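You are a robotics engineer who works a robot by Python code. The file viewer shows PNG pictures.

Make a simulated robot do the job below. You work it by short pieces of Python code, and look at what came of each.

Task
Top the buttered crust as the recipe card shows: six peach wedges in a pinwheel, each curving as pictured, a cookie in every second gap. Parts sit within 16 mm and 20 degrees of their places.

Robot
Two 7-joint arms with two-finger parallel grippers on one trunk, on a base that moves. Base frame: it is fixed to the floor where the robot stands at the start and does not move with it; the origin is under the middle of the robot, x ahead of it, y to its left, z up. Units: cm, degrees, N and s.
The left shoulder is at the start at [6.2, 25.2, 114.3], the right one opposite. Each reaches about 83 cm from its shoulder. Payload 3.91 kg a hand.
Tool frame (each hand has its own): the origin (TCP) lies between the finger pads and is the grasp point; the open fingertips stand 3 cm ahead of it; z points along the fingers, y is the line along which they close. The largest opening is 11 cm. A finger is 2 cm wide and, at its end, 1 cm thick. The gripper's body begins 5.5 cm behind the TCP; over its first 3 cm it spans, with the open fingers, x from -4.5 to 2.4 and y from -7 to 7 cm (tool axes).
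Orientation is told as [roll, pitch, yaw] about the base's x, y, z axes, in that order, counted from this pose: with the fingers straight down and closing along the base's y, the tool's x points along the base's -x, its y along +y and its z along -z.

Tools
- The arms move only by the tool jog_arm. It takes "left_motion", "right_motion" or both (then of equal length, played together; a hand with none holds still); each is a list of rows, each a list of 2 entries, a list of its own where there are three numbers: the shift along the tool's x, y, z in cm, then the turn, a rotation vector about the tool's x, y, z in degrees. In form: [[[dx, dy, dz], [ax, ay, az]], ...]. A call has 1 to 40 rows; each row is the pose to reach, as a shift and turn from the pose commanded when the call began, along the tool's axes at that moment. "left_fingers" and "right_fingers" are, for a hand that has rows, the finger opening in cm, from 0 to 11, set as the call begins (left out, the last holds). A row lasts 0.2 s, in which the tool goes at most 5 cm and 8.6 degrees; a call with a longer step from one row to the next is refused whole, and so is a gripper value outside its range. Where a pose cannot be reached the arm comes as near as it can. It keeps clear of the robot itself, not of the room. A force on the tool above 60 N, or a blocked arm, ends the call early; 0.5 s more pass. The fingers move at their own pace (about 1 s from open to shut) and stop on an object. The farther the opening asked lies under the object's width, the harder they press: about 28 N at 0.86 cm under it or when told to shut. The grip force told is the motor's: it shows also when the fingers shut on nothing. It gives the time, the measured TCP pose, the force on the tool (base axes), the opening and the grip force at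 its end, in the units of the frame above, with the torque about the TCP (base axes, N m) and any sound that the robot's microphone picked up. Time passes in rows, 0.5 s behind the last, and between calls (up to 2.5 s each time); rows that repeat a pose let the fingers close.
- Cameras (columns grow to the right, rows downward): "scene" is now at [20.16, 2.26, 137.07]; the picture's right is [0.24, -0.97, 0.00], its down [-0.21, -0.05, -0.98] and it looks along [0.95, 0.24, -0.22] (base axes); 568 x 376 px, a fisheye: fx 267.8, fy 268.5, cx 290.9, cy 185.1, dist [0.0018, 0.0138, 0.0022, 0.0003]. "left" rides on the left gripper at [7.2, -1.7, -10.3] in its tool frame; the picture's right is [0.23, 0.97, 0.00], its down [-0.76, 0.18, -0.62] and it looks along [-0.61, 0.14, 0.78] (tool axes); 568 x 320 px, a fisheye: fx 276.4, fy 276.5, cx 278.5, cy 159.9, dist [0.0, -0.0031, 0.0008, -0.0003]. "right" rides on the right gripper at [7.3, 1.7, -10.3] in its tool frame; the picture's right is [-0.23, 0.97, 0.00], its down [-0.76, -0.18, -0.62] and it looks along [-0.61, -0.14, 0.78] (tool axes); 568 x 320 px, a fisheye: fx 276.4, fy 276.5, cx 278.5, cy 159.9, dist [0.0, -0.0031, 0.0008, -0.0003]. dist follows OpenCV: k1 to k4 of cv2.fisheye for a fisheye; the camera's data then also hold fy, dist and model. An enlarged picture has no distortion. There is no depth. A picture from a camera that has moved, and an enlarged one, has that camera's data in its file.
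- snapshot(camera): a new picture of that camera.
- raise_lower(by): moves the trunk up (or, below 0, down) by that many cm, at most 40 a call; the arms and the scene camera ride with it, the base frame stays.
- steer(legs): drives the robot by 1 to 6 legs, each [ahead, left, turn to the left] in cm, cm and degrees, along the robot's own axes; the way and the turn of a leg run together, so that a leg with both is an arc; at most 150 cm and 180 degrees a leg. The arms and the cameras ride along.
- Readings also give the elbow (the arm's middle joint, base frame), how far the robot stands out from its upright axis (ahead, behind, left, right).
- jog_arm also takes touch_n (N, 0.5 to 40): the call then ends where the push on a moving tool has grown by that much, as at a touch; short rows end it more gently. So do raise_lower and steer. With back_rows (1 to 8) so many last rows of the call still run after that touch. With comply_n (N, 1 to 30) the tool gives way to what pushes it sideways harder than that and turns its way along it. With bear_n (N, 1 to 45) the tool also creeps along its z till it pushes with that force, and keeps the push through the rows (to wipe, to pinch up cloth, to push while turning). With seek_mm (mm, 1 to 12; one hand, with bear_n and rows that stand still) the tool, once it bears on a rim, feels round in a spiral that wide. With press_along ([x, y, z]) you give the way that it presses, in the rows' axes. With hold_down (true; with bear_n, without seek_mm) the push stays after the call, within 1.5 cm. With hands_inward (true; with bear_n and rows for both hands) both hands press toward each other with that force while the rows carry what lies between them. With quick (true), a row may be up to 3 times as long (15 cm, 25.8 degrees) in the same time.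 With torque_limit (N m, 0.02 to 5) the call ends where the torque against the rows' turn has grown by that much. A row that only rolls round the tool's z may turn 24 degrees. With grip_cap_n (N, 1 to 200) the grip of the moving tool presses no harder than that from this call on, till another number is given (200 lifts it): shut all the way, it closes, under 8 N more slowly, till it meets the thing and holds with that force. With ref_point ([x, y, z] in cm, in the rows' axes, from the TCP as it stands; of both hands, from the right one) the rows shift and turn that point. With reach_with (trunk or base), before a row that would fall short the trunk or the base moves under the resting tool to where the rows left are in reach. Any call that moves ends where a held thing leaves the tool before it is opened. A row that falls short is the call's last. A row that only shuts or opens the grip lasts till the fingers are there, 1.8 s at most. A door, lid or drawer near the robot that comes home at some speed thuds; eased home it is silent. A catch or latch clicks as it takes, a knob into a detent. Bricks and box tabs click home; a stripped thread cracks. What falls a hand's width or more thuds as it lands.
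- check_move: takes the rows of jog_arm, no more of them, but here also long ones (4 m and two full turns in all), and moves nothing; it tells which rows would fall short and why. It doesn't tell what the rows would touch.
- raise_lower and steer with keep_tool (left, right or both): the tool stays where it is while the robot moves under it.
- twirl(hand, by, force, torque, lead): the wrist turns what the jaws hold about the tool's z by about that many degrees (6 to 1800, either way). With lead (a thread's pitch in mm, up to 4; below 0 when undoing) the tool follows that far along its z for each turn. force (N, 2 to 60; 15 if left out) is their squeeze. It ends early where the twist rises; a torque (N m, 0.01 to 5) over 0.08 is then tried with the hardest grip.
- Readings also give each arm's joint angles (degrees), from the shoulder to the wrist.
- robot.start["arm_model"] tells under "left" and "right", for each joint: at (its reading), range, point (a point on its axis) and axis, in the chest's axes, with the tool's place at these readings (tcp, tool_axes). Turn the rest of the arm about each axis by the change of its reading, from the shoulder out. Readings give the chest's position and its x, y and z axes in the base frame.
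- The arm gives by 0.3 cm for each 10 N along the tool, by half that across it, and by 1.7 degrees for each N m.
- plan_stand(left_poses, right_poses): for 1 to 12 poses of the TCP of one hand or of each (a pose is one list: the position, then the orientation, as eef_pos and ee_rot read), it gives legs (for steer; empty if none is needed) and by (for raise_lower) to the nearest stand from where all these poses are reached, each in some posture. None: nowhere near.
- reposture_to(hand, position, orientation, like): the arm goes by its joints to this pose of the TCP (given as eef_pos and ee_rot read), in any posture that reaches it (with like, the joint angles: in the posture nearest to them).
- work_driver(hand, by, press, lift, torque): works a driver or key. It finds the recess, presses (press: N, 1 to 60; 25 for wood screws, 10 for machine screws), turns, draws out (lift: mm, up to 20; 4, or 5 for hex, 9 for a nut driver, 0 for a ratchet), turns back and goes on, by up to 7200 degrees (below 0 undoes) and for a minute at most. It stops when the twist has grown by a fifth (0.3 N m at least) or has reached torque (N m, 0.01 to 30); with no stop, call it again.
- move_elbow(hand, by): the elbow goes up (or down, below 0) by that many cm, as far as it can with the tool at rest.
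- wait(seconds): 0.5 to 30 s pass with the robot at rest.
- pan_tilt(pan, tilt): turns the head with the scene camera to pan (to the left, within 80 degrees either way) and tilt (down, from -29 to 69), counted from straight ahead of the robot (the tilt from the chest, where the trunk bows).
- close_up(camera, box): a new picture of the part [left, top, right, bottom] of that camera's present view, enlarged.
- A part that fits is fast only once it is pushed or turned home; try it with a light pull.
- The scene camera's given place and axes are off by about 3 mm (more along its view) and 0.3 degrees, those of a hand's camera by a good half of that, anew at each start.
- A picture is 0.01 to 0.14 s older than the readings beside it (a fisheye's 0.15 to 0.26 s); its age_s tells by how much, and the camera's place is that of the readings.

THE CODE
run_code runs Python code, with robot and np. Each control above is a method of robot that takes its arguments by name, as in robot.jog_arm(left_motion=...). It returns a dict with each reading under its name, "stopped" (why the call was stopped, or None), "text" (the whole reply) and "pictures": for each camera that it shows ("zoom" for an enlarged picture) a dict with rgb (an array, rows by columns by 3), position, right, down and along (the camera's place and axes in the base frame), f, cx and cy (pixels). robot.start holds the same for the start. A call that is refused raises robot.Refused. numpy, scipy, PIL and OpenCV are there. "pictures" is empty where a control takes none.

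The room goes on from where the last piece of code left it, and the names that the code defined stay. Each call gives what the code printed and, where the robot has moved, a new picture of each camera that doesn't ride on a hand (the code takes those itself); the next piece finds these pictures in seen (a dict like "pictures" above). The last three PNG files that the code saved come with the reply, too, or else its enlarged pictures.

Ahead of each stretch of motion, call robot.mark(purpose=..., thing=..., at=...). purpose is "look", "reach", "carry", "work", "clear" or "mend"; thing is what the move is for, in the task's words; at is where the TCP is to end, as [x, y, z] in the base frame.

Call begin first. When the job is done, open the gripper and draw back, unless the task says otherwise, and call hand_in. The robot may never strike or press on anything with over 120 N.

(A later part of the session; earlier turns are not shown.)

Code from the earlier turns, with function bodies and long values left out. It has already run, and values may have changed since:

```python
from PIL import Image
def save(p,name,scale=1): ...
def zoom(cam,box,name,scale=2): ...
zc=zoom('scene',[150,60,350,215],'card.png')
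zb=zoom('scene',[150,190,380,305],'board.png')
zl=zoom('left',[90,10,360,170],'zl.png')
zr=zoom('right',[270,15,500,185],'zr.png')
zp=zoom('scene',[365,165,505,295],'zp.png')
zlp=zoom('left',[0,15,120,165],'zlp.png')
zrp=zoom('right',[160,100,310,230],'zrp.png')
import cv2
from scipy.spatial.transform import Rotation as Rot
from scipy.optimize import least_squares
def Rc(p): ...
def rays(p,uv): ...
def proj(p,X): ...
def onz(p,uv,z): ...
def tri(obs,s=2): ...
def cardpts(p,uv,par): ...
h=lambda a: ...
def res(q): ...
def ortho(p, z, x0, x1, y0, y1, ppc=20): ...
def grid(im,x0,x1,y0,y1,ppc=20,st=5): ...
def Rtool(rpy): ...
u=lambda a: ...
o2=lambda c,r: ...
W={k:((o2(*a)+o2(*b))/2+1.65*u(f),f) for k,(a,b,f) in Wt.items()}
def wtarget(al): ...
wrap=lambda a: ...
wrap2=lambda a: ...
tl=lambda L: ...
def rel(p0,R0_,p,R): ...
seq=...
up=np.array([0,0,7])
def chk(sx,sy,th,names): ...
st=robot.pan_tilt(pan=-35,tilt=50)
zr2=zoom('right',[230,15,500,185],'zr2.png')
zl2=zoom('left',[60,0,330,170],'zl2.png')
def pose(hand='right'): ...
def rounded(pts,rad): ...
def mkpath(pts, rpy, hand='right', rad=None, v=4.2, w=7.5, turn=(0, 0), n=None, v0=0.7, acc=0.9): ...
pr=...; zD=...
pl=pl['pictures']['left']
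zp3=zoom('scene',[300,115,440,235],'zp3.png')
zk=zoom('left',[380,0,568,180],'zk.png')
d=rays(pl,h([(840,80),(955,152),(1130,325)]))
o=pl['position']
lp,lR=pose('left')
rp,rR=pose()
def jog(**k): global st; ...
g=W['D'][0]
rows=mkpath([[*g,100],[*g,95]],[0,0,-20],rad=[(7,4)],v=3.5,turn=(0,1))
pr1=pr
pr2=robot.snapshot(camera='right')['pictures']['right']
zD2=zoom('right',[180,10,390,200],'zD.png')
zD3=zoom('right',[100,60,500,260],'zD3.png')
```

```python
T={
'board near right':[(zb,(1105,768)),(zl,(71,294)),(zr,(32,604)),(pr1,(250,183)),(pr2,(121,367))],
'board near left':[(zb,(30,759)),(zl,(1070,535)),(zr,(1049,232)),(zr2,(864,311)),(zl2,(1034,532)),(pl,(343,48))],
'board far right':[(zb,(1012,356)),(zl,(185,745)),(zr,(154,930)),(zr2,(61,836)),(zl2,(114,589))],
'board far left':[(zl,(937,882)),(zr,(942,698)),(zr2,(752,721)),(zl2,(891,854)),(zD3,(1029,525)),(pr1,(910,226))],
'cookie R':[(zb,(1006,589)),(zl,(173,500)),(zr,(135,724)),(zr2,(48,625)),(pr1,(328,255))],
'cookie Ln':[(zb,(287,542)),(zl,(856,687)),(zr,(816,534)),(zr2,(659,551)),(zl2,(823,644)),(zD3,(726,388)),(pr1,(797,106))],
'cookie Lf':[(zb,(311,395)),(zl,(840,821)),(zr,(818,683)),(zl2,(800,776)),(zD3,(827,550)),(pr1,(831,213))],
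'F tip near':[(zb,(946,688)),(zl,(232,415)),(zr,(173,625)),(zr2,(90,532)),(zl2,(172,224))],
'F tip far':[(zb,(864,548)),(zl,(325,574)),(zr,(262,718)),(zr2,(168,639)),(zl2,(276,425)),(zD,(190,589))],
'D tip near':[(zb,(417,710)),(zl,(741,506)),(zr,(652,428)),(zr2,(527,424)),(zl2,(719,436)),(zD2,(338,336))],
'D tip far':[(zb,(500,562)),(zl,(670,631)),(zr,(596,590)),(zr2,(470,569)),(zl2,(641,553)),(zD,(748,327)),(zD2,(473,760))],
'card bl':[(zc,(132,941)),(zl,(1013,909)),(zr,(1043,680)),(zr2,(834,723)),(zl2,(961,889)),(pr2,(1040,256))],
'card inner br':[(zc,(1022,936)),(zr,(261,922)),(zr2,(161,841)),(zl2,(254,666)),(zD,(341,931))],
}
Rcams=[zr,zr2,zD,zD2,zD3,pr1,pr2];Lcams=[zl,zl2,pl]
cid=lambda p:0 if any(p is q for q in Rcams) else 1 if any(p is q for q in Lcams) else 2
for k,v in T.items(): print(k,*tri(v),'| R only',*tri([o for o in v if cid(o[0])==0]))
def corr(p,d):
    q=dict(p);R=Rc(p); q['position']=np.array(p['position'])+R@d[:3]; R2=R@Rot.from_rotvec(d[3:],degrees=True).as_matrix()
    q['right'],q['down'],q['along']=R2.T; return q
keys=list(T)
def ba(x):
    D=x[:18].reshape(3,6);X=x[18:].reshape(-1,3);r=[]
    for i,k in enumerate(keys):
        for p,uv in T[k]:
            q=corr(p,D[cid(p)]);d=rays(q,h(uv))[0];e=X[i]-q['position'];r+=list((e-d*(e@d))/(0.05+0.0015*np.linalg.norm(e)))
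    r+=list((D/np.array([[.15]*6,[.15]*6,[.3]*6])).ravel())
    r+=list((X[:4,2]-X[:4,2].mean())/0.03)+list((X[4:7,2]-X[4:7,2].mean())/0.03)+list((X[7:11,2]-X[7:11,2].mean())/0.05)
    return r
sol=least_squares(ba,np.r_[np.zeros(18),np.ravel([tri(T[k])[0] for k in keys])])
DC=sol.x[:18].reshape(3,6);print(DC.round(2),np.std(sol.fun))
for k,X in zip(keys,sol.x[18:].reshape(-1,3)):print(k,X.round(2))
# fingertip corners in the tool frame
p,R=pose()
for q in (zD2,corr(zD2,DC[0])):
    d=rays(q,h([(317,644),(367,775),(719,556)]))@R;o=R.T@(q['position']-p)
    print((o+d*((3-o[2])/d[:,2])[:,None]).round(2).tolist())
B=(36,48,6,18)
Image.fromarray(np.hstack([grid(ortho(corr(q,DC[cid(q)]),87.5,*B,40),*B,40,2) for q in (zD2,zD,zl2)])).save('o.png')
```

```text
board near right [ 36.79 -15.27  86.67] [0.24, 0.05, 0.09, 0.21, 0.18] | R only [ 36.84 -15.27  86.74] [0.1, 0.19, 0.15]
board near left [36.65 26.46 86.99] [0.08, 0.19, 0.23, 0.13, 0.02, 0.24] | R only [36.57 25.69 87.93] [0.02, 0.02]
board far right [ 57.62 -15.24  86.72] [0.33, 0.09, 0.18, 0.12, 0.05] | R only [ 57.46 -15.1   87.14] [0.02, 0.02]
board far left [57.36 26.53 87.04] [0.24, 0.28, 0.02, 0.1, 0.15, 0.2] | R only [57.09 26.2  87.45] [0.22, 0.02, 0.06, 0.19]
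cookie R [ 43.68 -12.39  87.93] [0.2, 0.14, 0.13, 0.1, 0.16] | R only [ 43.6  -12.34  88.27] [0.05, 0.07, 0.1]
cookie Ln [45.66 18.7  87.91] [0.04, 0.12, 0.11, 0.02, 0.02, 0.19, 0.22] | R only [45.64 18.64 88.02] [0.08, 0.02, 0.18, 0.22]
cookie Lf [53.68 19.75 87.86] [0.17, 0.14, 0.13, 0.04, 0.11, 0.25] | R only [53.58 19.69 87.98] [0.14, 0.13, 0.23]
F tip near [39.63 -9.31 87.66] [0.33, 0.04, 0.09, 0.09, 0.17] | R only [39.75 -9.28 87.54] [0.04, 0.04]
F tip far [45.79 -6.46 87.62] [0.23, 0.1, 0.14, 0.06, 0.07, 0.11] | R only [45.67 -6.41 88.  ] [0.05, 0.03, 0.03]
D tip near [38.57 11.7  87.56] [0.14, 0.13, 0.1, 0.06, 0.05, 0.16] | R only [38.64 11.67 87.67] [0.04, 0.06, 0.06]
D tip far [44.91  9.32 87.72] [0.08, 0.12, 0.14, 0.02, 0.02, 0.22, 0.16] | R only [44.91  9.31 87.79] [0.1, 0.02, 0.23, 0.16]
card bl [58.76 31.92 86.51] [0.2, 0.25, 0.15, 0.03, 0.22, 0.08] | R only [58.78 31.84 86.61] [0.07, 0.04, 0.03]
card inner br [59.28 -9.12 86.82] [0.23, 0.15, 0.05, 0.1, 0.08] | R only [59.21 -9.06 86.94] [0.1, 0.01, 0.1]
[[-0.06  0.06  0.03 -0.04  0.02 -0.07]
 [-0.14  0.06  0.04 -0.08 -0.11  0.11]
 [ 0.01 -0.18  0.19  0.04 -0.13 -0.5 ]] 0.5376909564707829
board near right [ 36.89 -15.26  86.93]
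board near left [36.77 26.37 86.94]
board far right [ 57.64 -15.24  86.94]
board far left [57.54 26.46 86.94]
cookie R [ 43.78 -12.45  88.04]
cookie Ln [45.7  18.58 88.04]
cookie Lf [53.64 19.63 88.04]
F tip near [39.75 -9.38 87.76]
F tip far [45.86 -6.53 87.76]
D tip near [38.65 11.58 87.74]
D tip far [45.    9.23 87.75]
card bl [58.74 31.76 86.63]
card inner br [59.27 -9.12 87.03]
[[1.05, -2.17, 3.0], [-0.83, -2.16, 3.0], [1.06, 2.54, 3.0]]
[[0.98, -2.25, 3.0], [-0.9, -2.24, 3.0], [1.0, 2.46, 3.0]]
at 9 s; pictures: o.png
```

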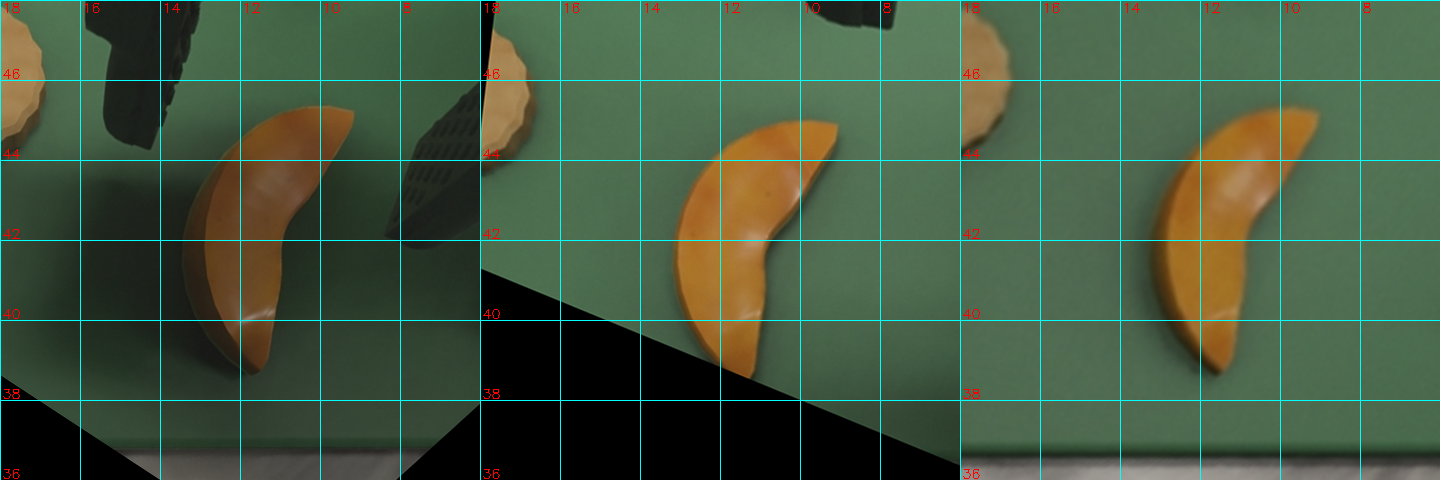

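```python
zp3c,zpc,zlpc,zrpc=corr(zp3,DC[2]),corr(zp,DC[2]),corr(zlp,DC[1]),corr(zrp,DC[0])
from scipy.ndimage import gaussian_filter as gf
def tex(p,z,B):
    a=ortho(p,z,*B,10).astype(float)[...,0]; a=gf(a,1.5)-gf(a,12); return (a-a.mean())/a.std()
B=(46,57,-37,-26)
for z in np.arange(86,89.1,0.3):
    a,b,c=[tex(p,z,B) for p in (zp3c,zlpc,zrpc)]; print(round(z,1),round((a*b).mean(),3),round((a*c).mean(),3),round((b*c).mean(),3))
B=(35,71,-52,-16)
ims=[]
for p in (zp3c,zlpc,zrpc):
    im=grid(ortho(p,87.6,*B,18),*B,18)
    for rr in (11.9,14): cv2.circle(im,(int((-16+33.5)*18),int((71-53.0)*18)),int(rr*18),(255,0,0),1)
    ims.append(im)
Image.fromarray(np.hstack(ims)).save('o.png')
hold=lambda n:[[[0,0,0],[0,0,0]]]*n
robot.mark(purpose='reach',thing='first peach wedge',at=[42.4,11.95,90.2])
jog(right_motion=mkpath([[42.4,11.95,90.2]],[0,0,-20.3],v=2,v0=0.5,acc=0.5))
jog(right_motion=hold(1),right_fingers=0,grip_cap_n=8)
print(st['text'])
zg=zoom('right',[180,20,390,210],'zg.png')
```

```text
86.0 0.762 0.761 0.445
86.3 0.895 0.829 0.728
86.6 0.913 0.872 0.854
86.9 0.908 0.911 0.938
87.2 0.875 0.938 0.95
87.5 0.824 0.951 0.885
87.8 0.758 0.947 0.763
88.1 0.674 0.928 0.607
88.4 0.586 0.891 0.436
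88.7 0.478 0.843 0.268
89.0 0.364 0.782 0.11
t 10.8 stop None [42.43, 11.9, 90.36] [0.2, 0.0, -19.9] F [0.3, 1.0, 0.1] w 4.56 g 0.0 q [114.0, 8.8, -97.4, 106.3, -94.1, 83.1, -52.1] el [48.53, -18.04, 113.07] []
t 12.6 stop None [42.4, 11.88, 90.31] [-0.2, -0.1, -20.4] F [1.2, -1.0, 0.1] w 2.5 g 7.5 q [114.1, 8.7, -97.4, 105.9, -93.8, 83.4, -52.0] el [48.47, -18.0, 113.32] [('left_mean force', [0.16, -0.04, 0.18]), ('right_mean force', [0.04, 0.01, 0.03])]
t: 12.6
left_eef_pos: [32.86, 34.12, 114.67]
left_ee_rot: [0.2, 0.1, 19.9]
left_force: [0.7, 0.5, -0.2]
left_mean force: [0.16, -0.04, 0.18]
left_wrist_torque: [-0.01, 0.06, 0.01]
left_grip_width: 11.0
left_gripper_force: 0.1
left_joint angles: [141.8, 62.6, -79.2, 129.2, 122.0, -107.6, 82.6]
left_elbow: [17.68, 58.44, 122.99]
right_eef_pos: [42.4, 11.88, 90.31]
right_ee_rot: [-0.2, -0.1, -20.4]
right_force: [1.2, -1.0, 0.1]
right_mean force: [0.04, 0.01, 0.03]
right_wrist_torque: [0.02, 0.01, 0.02]
right_grip_width: 2.5
right_gripper_force: 7.5
right_joint angles: [114.1, 8.7, -97.4, 105.9, -93.8, 83.4, -52.0]
right_elbow: [48.47, -18.0, 113.32]
right joints allow a turn about the tool's z of: [220.0, -120.0]
trunk travel left (down, up): [-40.8, 10.6]
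robot x, y, heading: [4.86, 2.33, 10.0]
stands out: [46.0, 28.7, 60.1, 33.2]
chest position: [9.44, 2.83, 115.51]
chest axes: [[0.8858, 0.1579, -0.4365], [-0.1755, 0.9845, 0.0], [0.4297, 0.0766, 0.8997]]
head pan, tilt: [-35.0, 49.9]
stops so far: 1
zg.png (568, 568, 3) {'position': array([ 36.04,  16.2 , 100.58]), 'right': array([ 0.5521,  0.8338, -0.0011]), 'down': array([ 0.6513, -0.4303,  0.625 ]), 'along': array([ 0.5208, -0.3458, -0.7806]), 'f': 644.5, 'cx': 264.1, 'cy': 411.7, 'age_s': 0.196}
at 13 s; pictures: scene, o.png, zg.png
```

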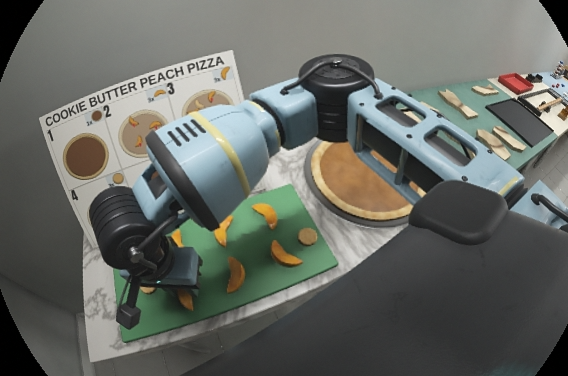

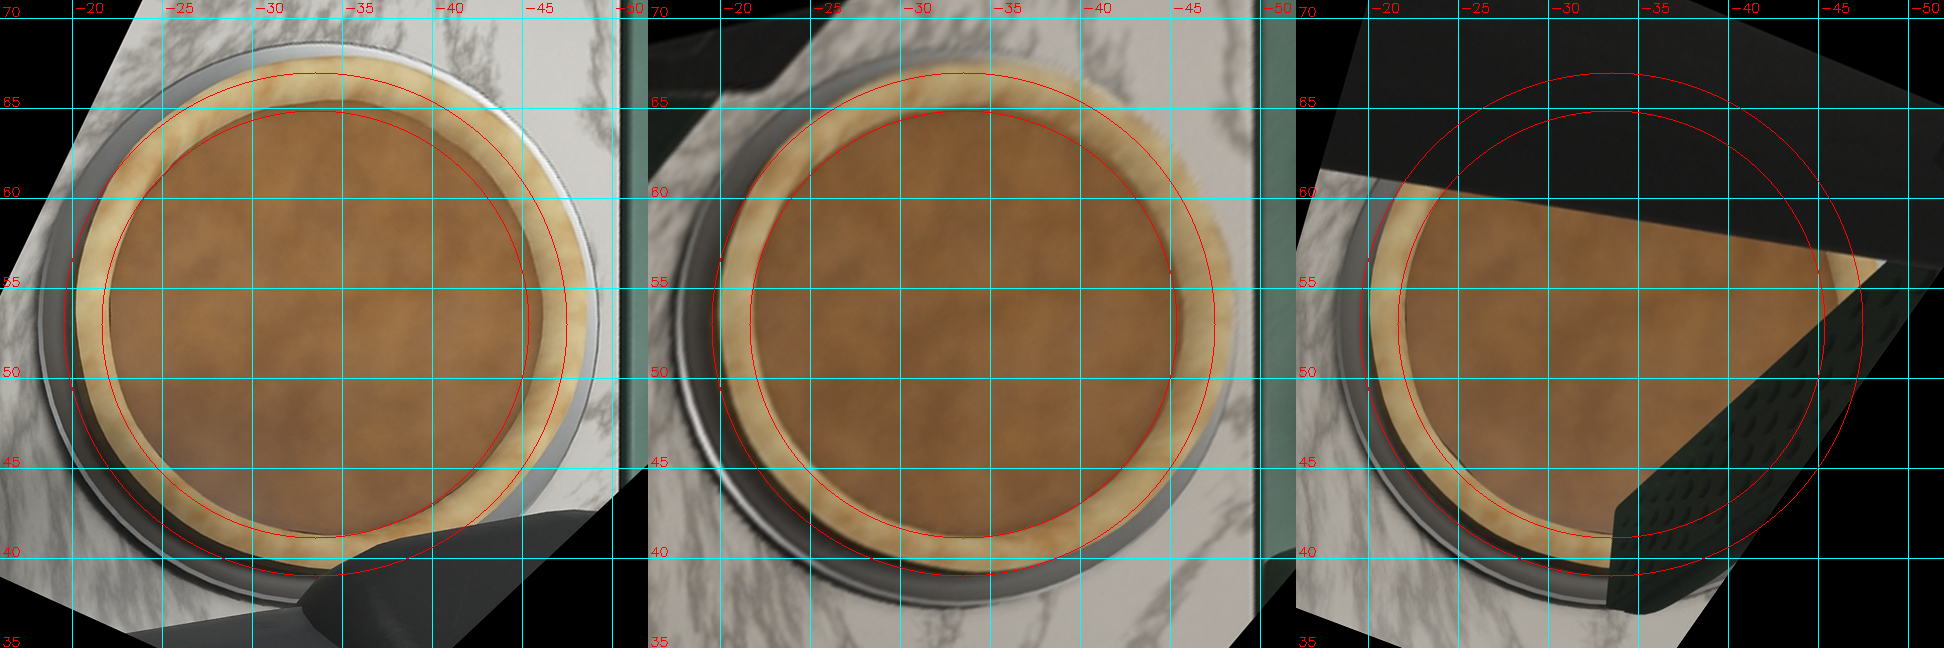

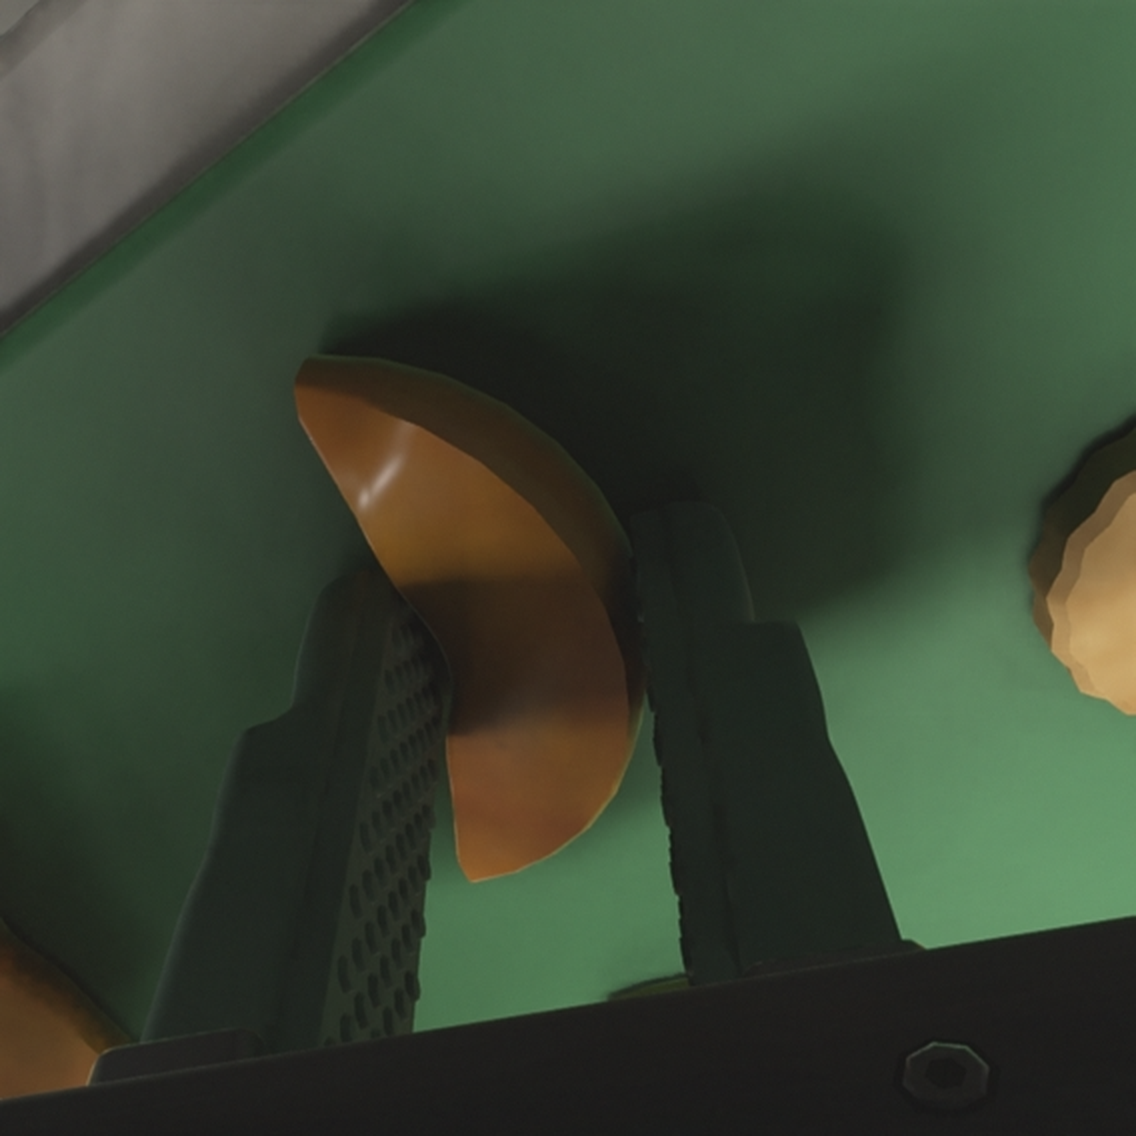

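```python
p,R=pose();q=corr(zg,DC[0])
tips=onz(q,h([(295,383),(472,881)]),87.75);tt=(tips-p)@R;print('tips in tool',tt.round(2))
CC=np.array([53.25,-33.9])
t=wtarget(0)
robot.mark(purpose='carry',thing='first peach wedge',at=[float(t[0]),float(t[1]),90.8])
rows=mkpath([[p[0],p[1],98],[*t,98],[*t,92.8]],[0,0,-90],rad=[(6,10),(10,4)],turn=(3,2));print(len(rows))
jog(right_motion=rows)
pr3=robot.snapshot(camera='right')['pictures']['right'];save(pr3,'r.png',2)
zg2=zoom('right',[180,20,390,210],'zg.png')
zp4=zoom('scene',[300,115,440,235],'zp3.png')
```

```text
tips in tool [[ 3.44 -1.58  2.56]
 [-3.39 -1.53  2.57]]
19
t 16.8 stop None [53.67, -41.23, 92.67] [0.0, 0.1, -89.8] F [0.3, 0.5, -0.2] w 2.51 g 7.5 q [111.9, 87.8, -91.6, 106.9, -91.6, 85.0, -60.9] el [25.68, -53.53, 114.59] []
zg.png (568, 568, 3) {'position': array([ 55.28, -33.94, 102.95]), 'right': array([ 0.9747, -0.2238, -0.002 ]), 'down': array([-0.1741, -0.7635,  0.622 ]), 'along': array([-0.1407, -0.6059, -0.783 ]), 'f': 644.5, 'cx': 264.1, 'cy': 411.7, 'age_s': 0.18}
zp3.png (568, 568, 3) {'position': array([ 22.81,   0.69, 131.85]), 'right': array([-0.4211, -0.907 ,  0.    ]), 'down': array([-0.6941,  0.3223, -0.6437]), 'along': array([ 0.5839, -0.2711, -0.7653]), 'f': 941.9, 'cx': -32.4, 'cy': 325.6, 'age_s': 0.23}
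at 17 s; pictures: scene, r.png, zg.png, zp3.png
```

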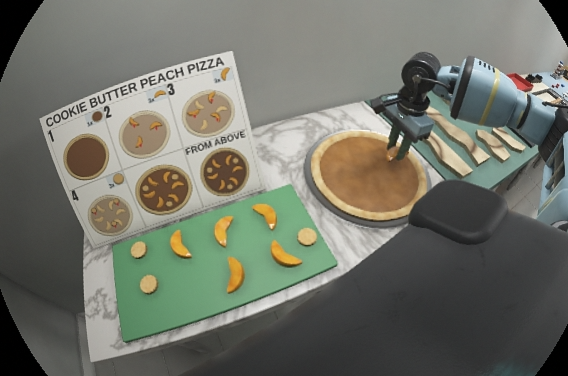

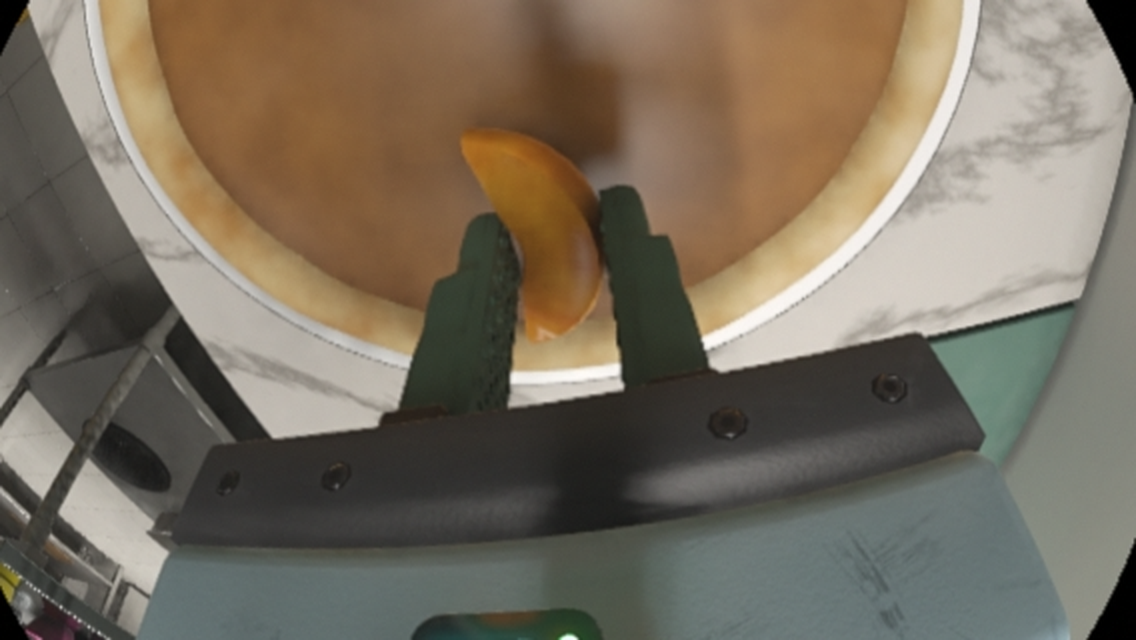

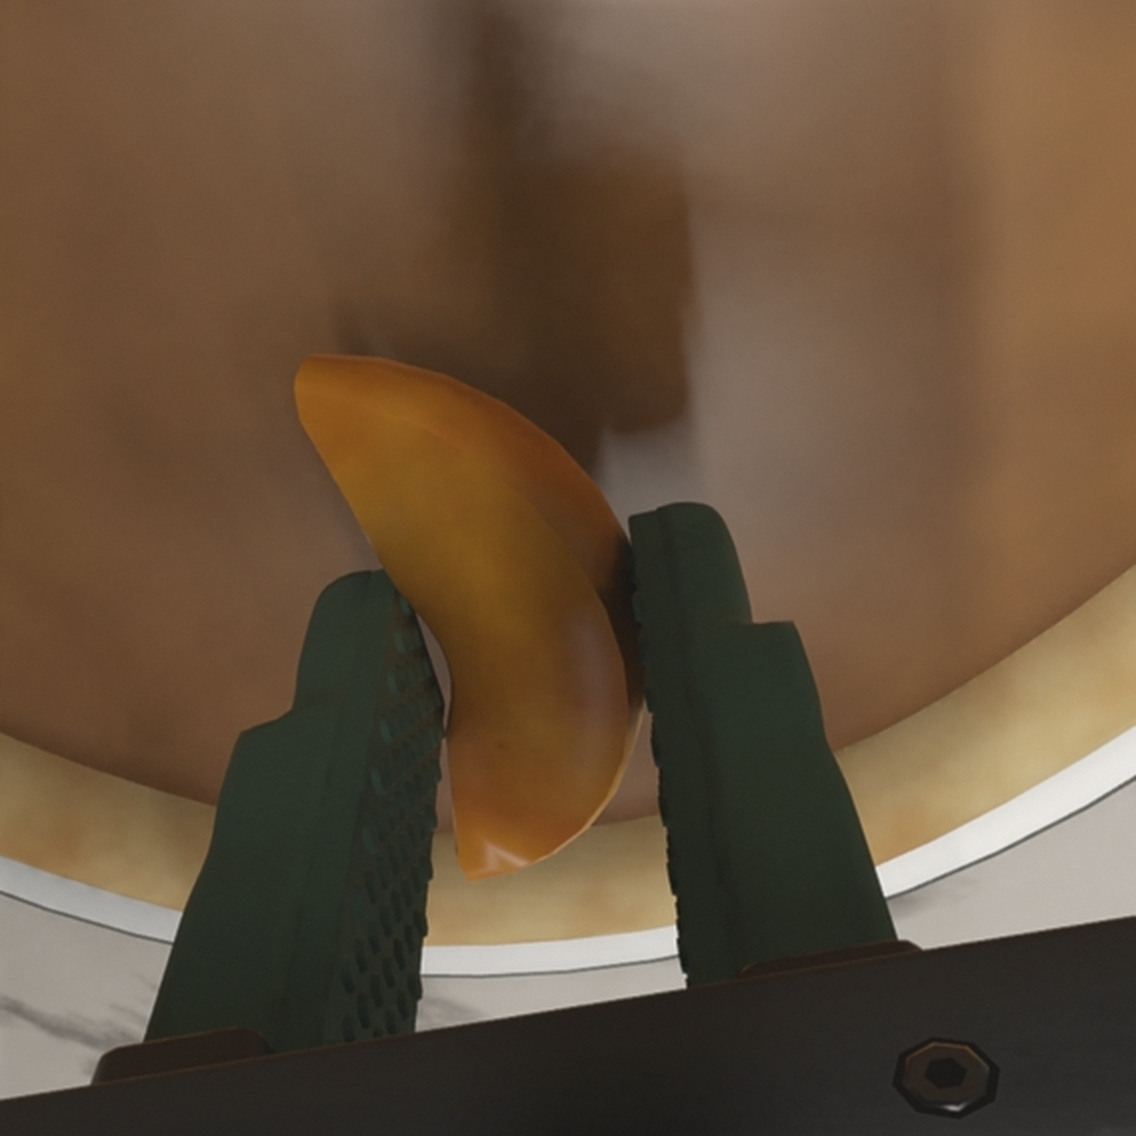

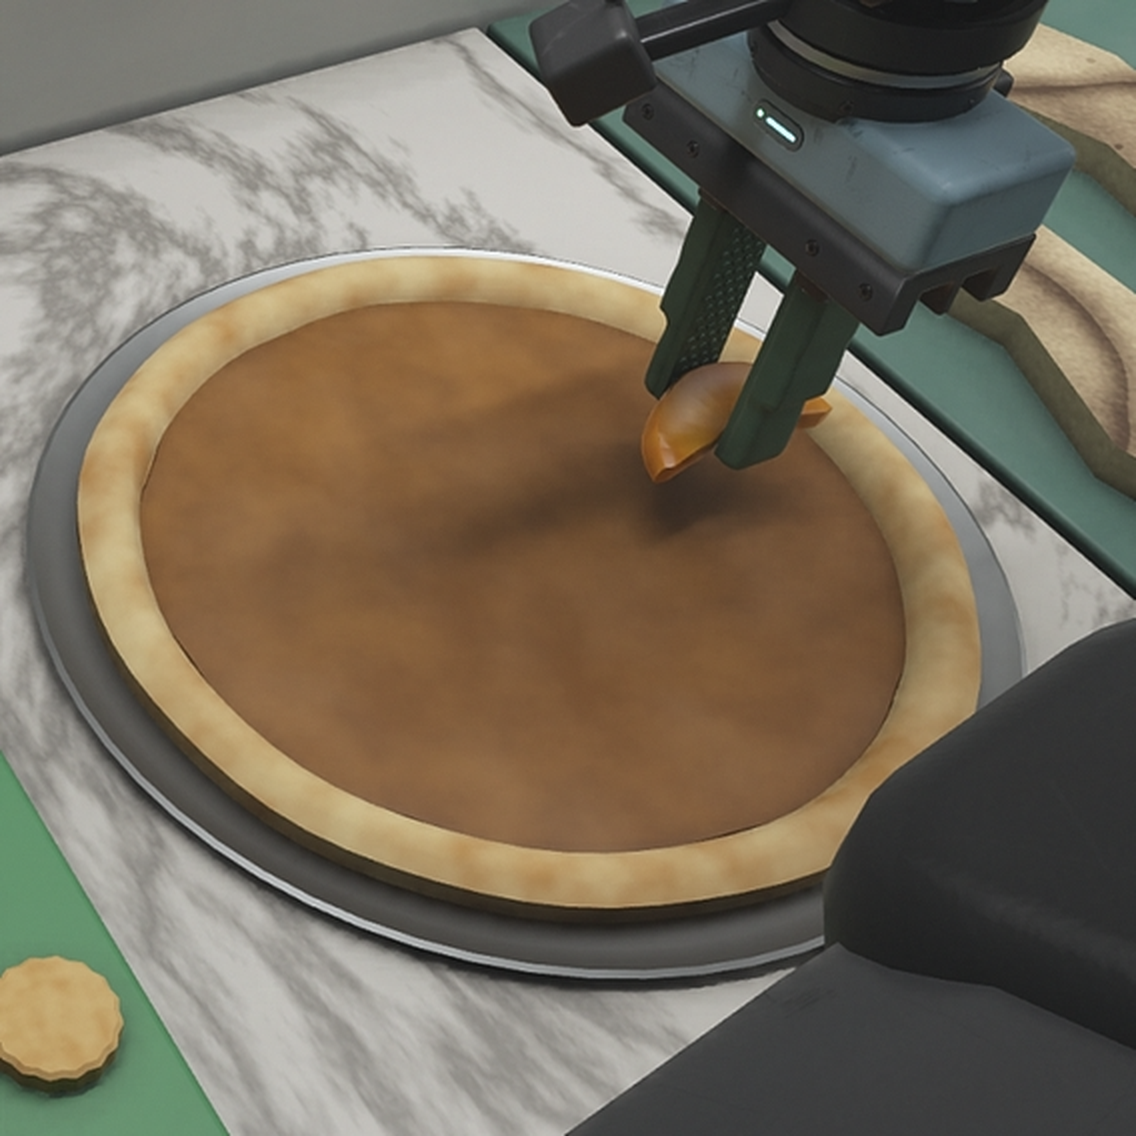

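```python
pr3c=corr(pr3,DC[0]);zp4c=corr(zp4,DC[2])
def edge(p,z=87.6,angs=range(0,360,5)):
    im=np.asarray(p['rgb']).astype('float32');out=[]
    for a in angs:
        rs=np.linspace(10.8,13.0,111);X=np.c_[CC+rs[:,None]*u(a),np.full(len(rs),z)];uv=proj(p,X).astype('float32')
        if uv.min()<1 or uv[:,0].max()>im.shape[1]-2 or uv[:,1].max()>im.shape[0]-2: continue
        c=cv2.remap(im,uv[None,:,0],uv[None,:,1],cv2.INTER_LINEAR)[0]
        if (c[:,0]-c[:,2]).min()<25: continue
        gd=np.gradient(gf(c[:,1],2));i=gd.argmax()
        if 5<i<105: out.append(uv[i])
    return np.array(out)
E=[(p,edge(p)) for p in (pr3c,zrpc,zlpc,zp3c,zp4c)]
def cfit(P):
    s=least_squares(lambda x:np.linalg.norm(P[:,:2]-x[:2],axis=1)-x[2],[*CC,12],loss='soft_l1',f_scale=.1);return s.x.round(2)
for z in (87.2,87.6,88.0): print(z,[(len(e),cfit(onz(p,e,z)).tolist()) for p,e in E])
B=(35,71,-52,-16);ims=[]
for p in (pr3c,zp4c):
    im=grid(ortho(p,87.6,*B,18),*B,18)
    for rr in (11.9,14): cv2.circle(im,(int((-16-CC[1])*18),int((71-CC[0])*18)),int(rr*18),(255,0,0),1)
    ims.append(im)
Image.fromarray(np.hstack(ims)).save('o.png')
```

```text
87.2 [(32, [53.67, -34.5, 11.87]), (27, [53.64, -34.2, 12.14]), (71, [53.52, -34.19, 12.08]), (70, [53.69, -34.37, 12.16]), (64, [53.72, -34.3, 12.19])]
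87.6 [(32, [53.71, -34.48, 11.57]), (27, [53.34, -33.99, 12.02]), (71, [53.26, -33.73, 11.97]), (70, [53.41, -34.05, 12.05]), (64, [53.44, -33.99, 12.08])]
88.0 [(32, [53.75, -34.47, 11.27]), (27, [53.04, -33.77, 11.9]), (71, [52.99, -33.28, 11.85]), (70, [53.14, -33.74, 11.94]), (64, [53.17, -33.67, 11.97])]
at 17 s; pictures: o.png
```

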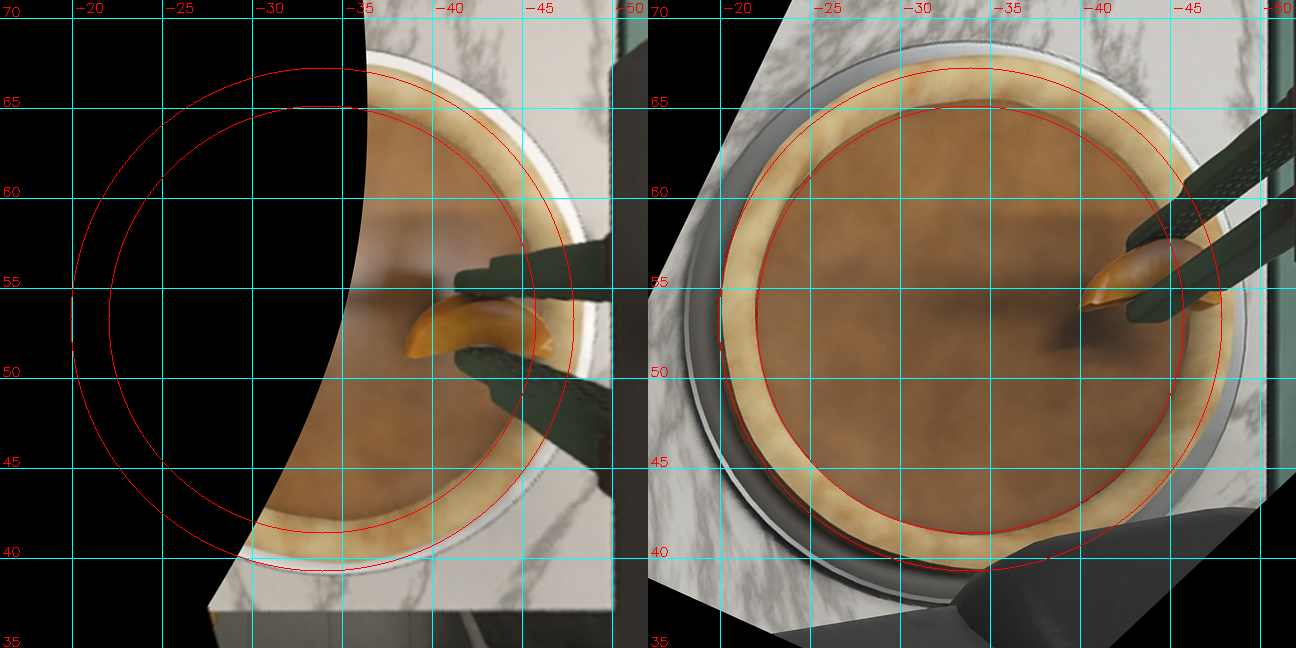

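```python
CC=np.array([53.7,-34.35])
def wtarget(al): return CC+7.28*u(al-90)+0.3*u(al)
t=wtarget(0)
robot.mark(purpose='carry',thing='first peach wedge',at=[float(t[0]),float(t[1]),90.4])
p,R=pose();Rt=Rtool([0,0,-90])
rows=[rel(p,R,[*(p[:2]+(t-p[:2])*f),z],Rt) for f,z in [(.35,92.35),(.7,92.0),(.93,91.6),(1,91.2),(1,90.9),(1,90.65),(1,90.45),(1,90.3),(1,90.15),(1,90.0)]]
jog(right_motion=rows,touch_n=2)
zg2=zoom('right',[180,20,390,210],'zg.png')
zp4=zoom('scene',[365,125,425,185],'zp3.png')
```

```text
t 19.5 stop stopped in row 10 (right hand): the force on the tool changed by as much as was asked; the commanded pose now lies on the row's line, as far along as the tool got [53.99, -41.49, 90.33] [0.0, 0.1, -89.8] F [0.4, 0.0, -0.1] w 2.51 g 6.9 q [109.1, 87.0, -92.8, 105.2, -92.7, 81.1, -61.6] el [26.24, -53.49, 113.86] [('stopped in row 10 (right hand)', "the force on the tool changed by as much as was asked; the commanded pose now lies on the row's line, as far along as the tool got")]
zg.png (568, 568, 3) {'position': array([ 55.58, -34.27, 100.53]), 'right': array([ 0.9742, -0.2255, -0.0014]), 'down': array([-0.1759, -0.7635,  0.6214]), 'along': array([-0.1412, -0.6052, -0.7834]), 'f': 644.5, 'cx': 264.1, 'cy': 411.7, 'age_s': 0.197}
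zp3.png (568, 568, 3) {'position': array([ 22.81,   0.7 , 131.85]), 'right': array([-0.4211, -0.907 ,  0.    ]), 'down': array([-0.6941,  0.3223, -0.6438]), 'along': array([ 0.5839, -0.2711, -0.7652]), 'f': 2082.1, 'cx': -590.9, 'cy': 543.1, 'age_s': 0.246}
at 19 s; pictures: scene, zg.png, zp3.png
```

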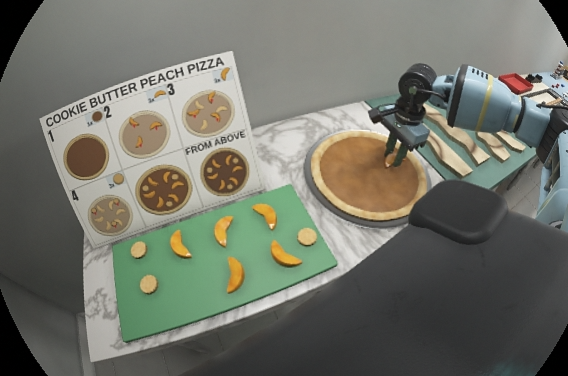

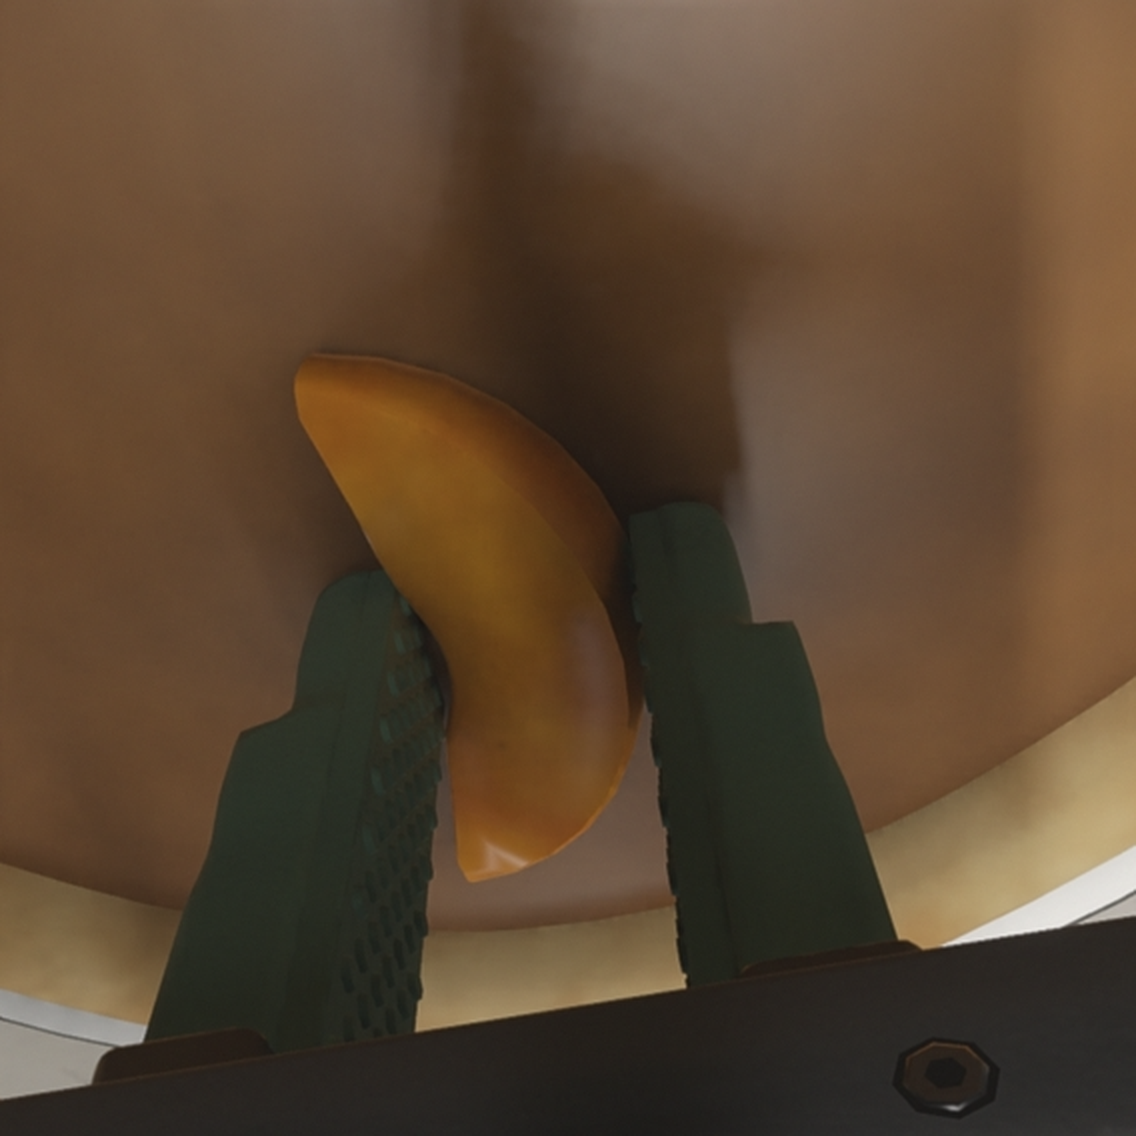

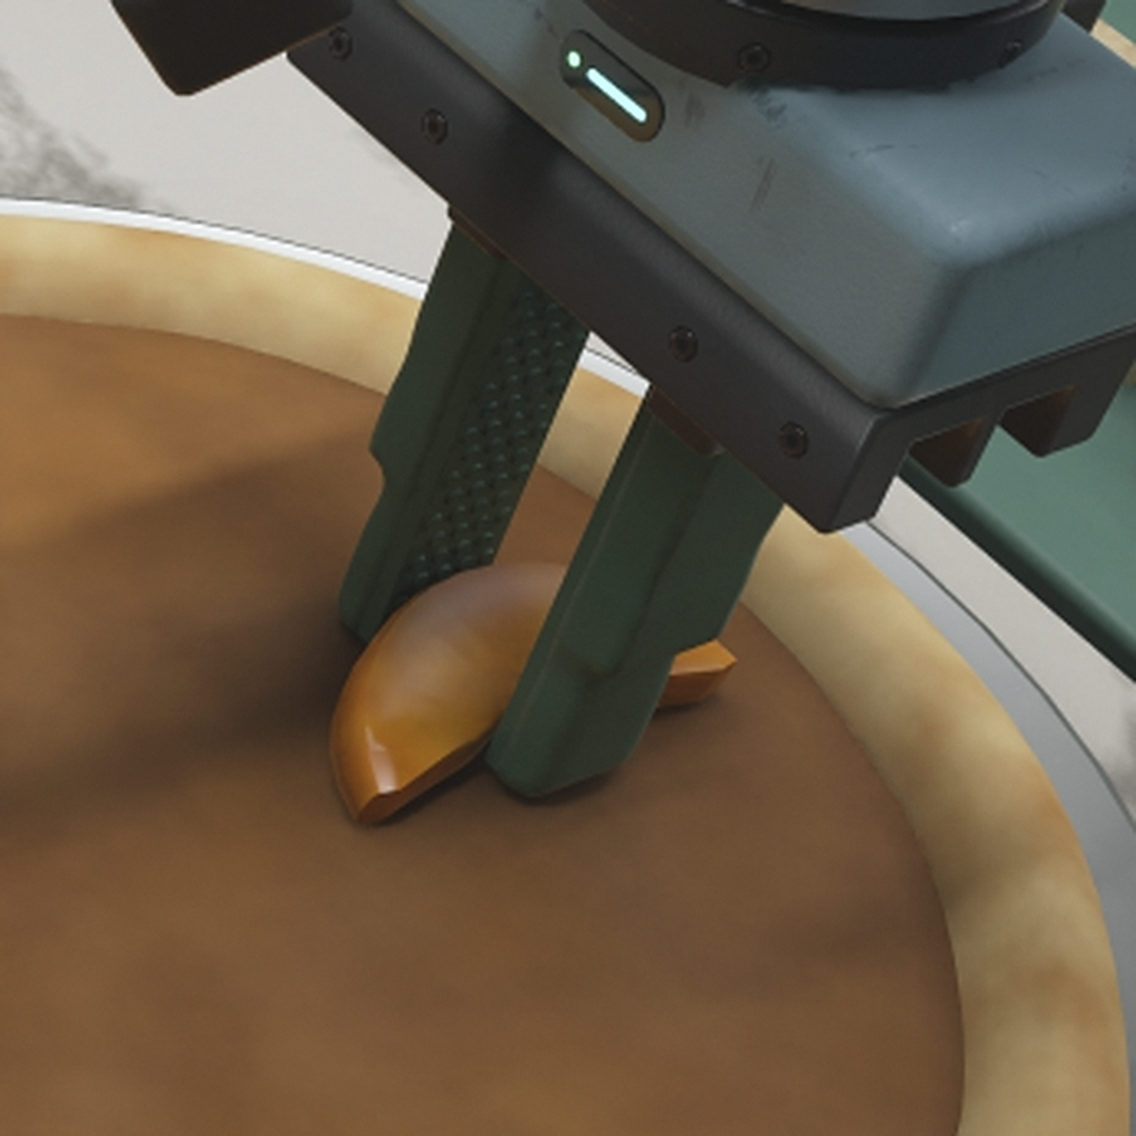

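```python
obs={'A':[(zb,(508,377),(513,491)),(zl,(668,807),(661,696))],
'B':[(zb,(735,397),(662,503)),(zl2,(411,638),(488,558)),(zr2,(284,754),(338,651)),(zD,(500,749),(533,535))],
'C':[(zb,(822,389),(870,506)),(zl2,(320,617),(269,470)),(zr2,(214,775),(164,680)),(zr,(317,847),(260,758))],
'E':[(zb,(657,546),(593,688)),(zl2,(493,510),(554,386)),(zr2,(337,610),(380,473)),(zD,(498,465),(477,171))],
'F':[(zb,(946,688),(864,548)),(zl2,(172,224),(276,425)),(zr2,(90,532),(168,639))]}
for k,v in obs.items():
    tp=np.array([onz(corr(p,DC[cid(p)]),h([a,b]),87.75)[:,:2] for p,a,b in v]);m=tp.mean(0)
    d=m[1]-m[0];f=W[k][1]+wrap2(np.degrees(np.arctan2(d[1],d[0]))+90-W[k][1])
    W[k]=(m.mean(0)+1.58*u(f),f);print(k,W[k][0].round(2),round(f,1),tp.std(0).max().round(2))
F3=lambda t,z:[float(t[0]),float(t[1]),float(z)]
def release(name,w=4.6):
    p,R=pose()
    robot.mark(purpose='clear',thing=name,at=F3(p,p[2]))
    jog(right_motion=hold(1),right_fingers=w)
def overlay(name,z,w):
    global zq
    zq=corr(robot.close_up(camera='right',box=[180,10,390,200])['pictures']['zoom'],DC[0])
    p,R=pose();im=cv2.resize(np.asarray(zq['rgb']).astype('uint8'),None,fx=2,fy=2,interpolation=cv2.INTER_CUBIC)
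    pts=[[3.42,w*1.56,0],[-3.42,w*1.56,0],[0,0,0]] if w else [[0,0,0]]+[[*(1.85*u(a)),0] for a in range(0,360,30)]
    X=p+np.array(pts)@R.T;X[:,2]=z
    for a in proj(zq,X): cv2.drawMarker(im,tuple(int(v) for v in (a+.5)*2),(0,255,255),cv2.MARKER_CROSS,16,1)
    Image.fromarray(im).save(name)
def reach(g,yaw,name,w=None,top=97,zend=93.5):
    p,R=pose()
    rows=mkpath([[p[0],p[1],top],[*g,top],[*g,zend]],[0,0,yaw],rad=[(4.5,8),(8,2.8)],turn=(3,1))
    c=robot.check_move(right_motion=rows)['text'];print(len(rows),c);assert 'every row' in c
    robot.mark(purpose='reach',thing=name,at=F3(g,90.25))
    jog(right_motion=rows,**({'right_fingers':w} if w else {}))
release('first peach wedge')
reach(W['F'][0],W['F'][1]-90,'second peach wedge')
overlay('zg.png',87.75,-1)
```

```text
A [51.61 11.29] 99.5 0.07
B [51.81  2.04] 60.0 0.14
C [51.77 -7.66] -74.8 0.05
E [42.12  2.06] -109.5 0.13
F [42.14 -6.52] 115.0 0.1
t 20.0 stop None [53.98, -41.49, 90.32] [0.0, 0.1, -89.8] F [-0.3, 0.3, -0.3] w 4.6 g 0.2 q [109.1, 87.0, -92.8, 105.2, -92.7, 81.1, -61.6] el [26.24, -53.49, 113.86] [('left_mean force', [-0.07, -0.24, 0.05]), ('right_mean force', [0.08, -0.12, -0.21])]
20 every row is in reach
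t 24.6 stop None [42.35, -6.43, 93.39] [0.0, -0.1, 24.9] F [1.5, -0.5, -1.0] w 4.6 g 0.0 q [111.5, 42.9, -90.4, 133.5, -94.5, 89.7, -104.2] el [45.29, -37.28, 112.85] []
at 25 s; pictures: scene, zg.png
```

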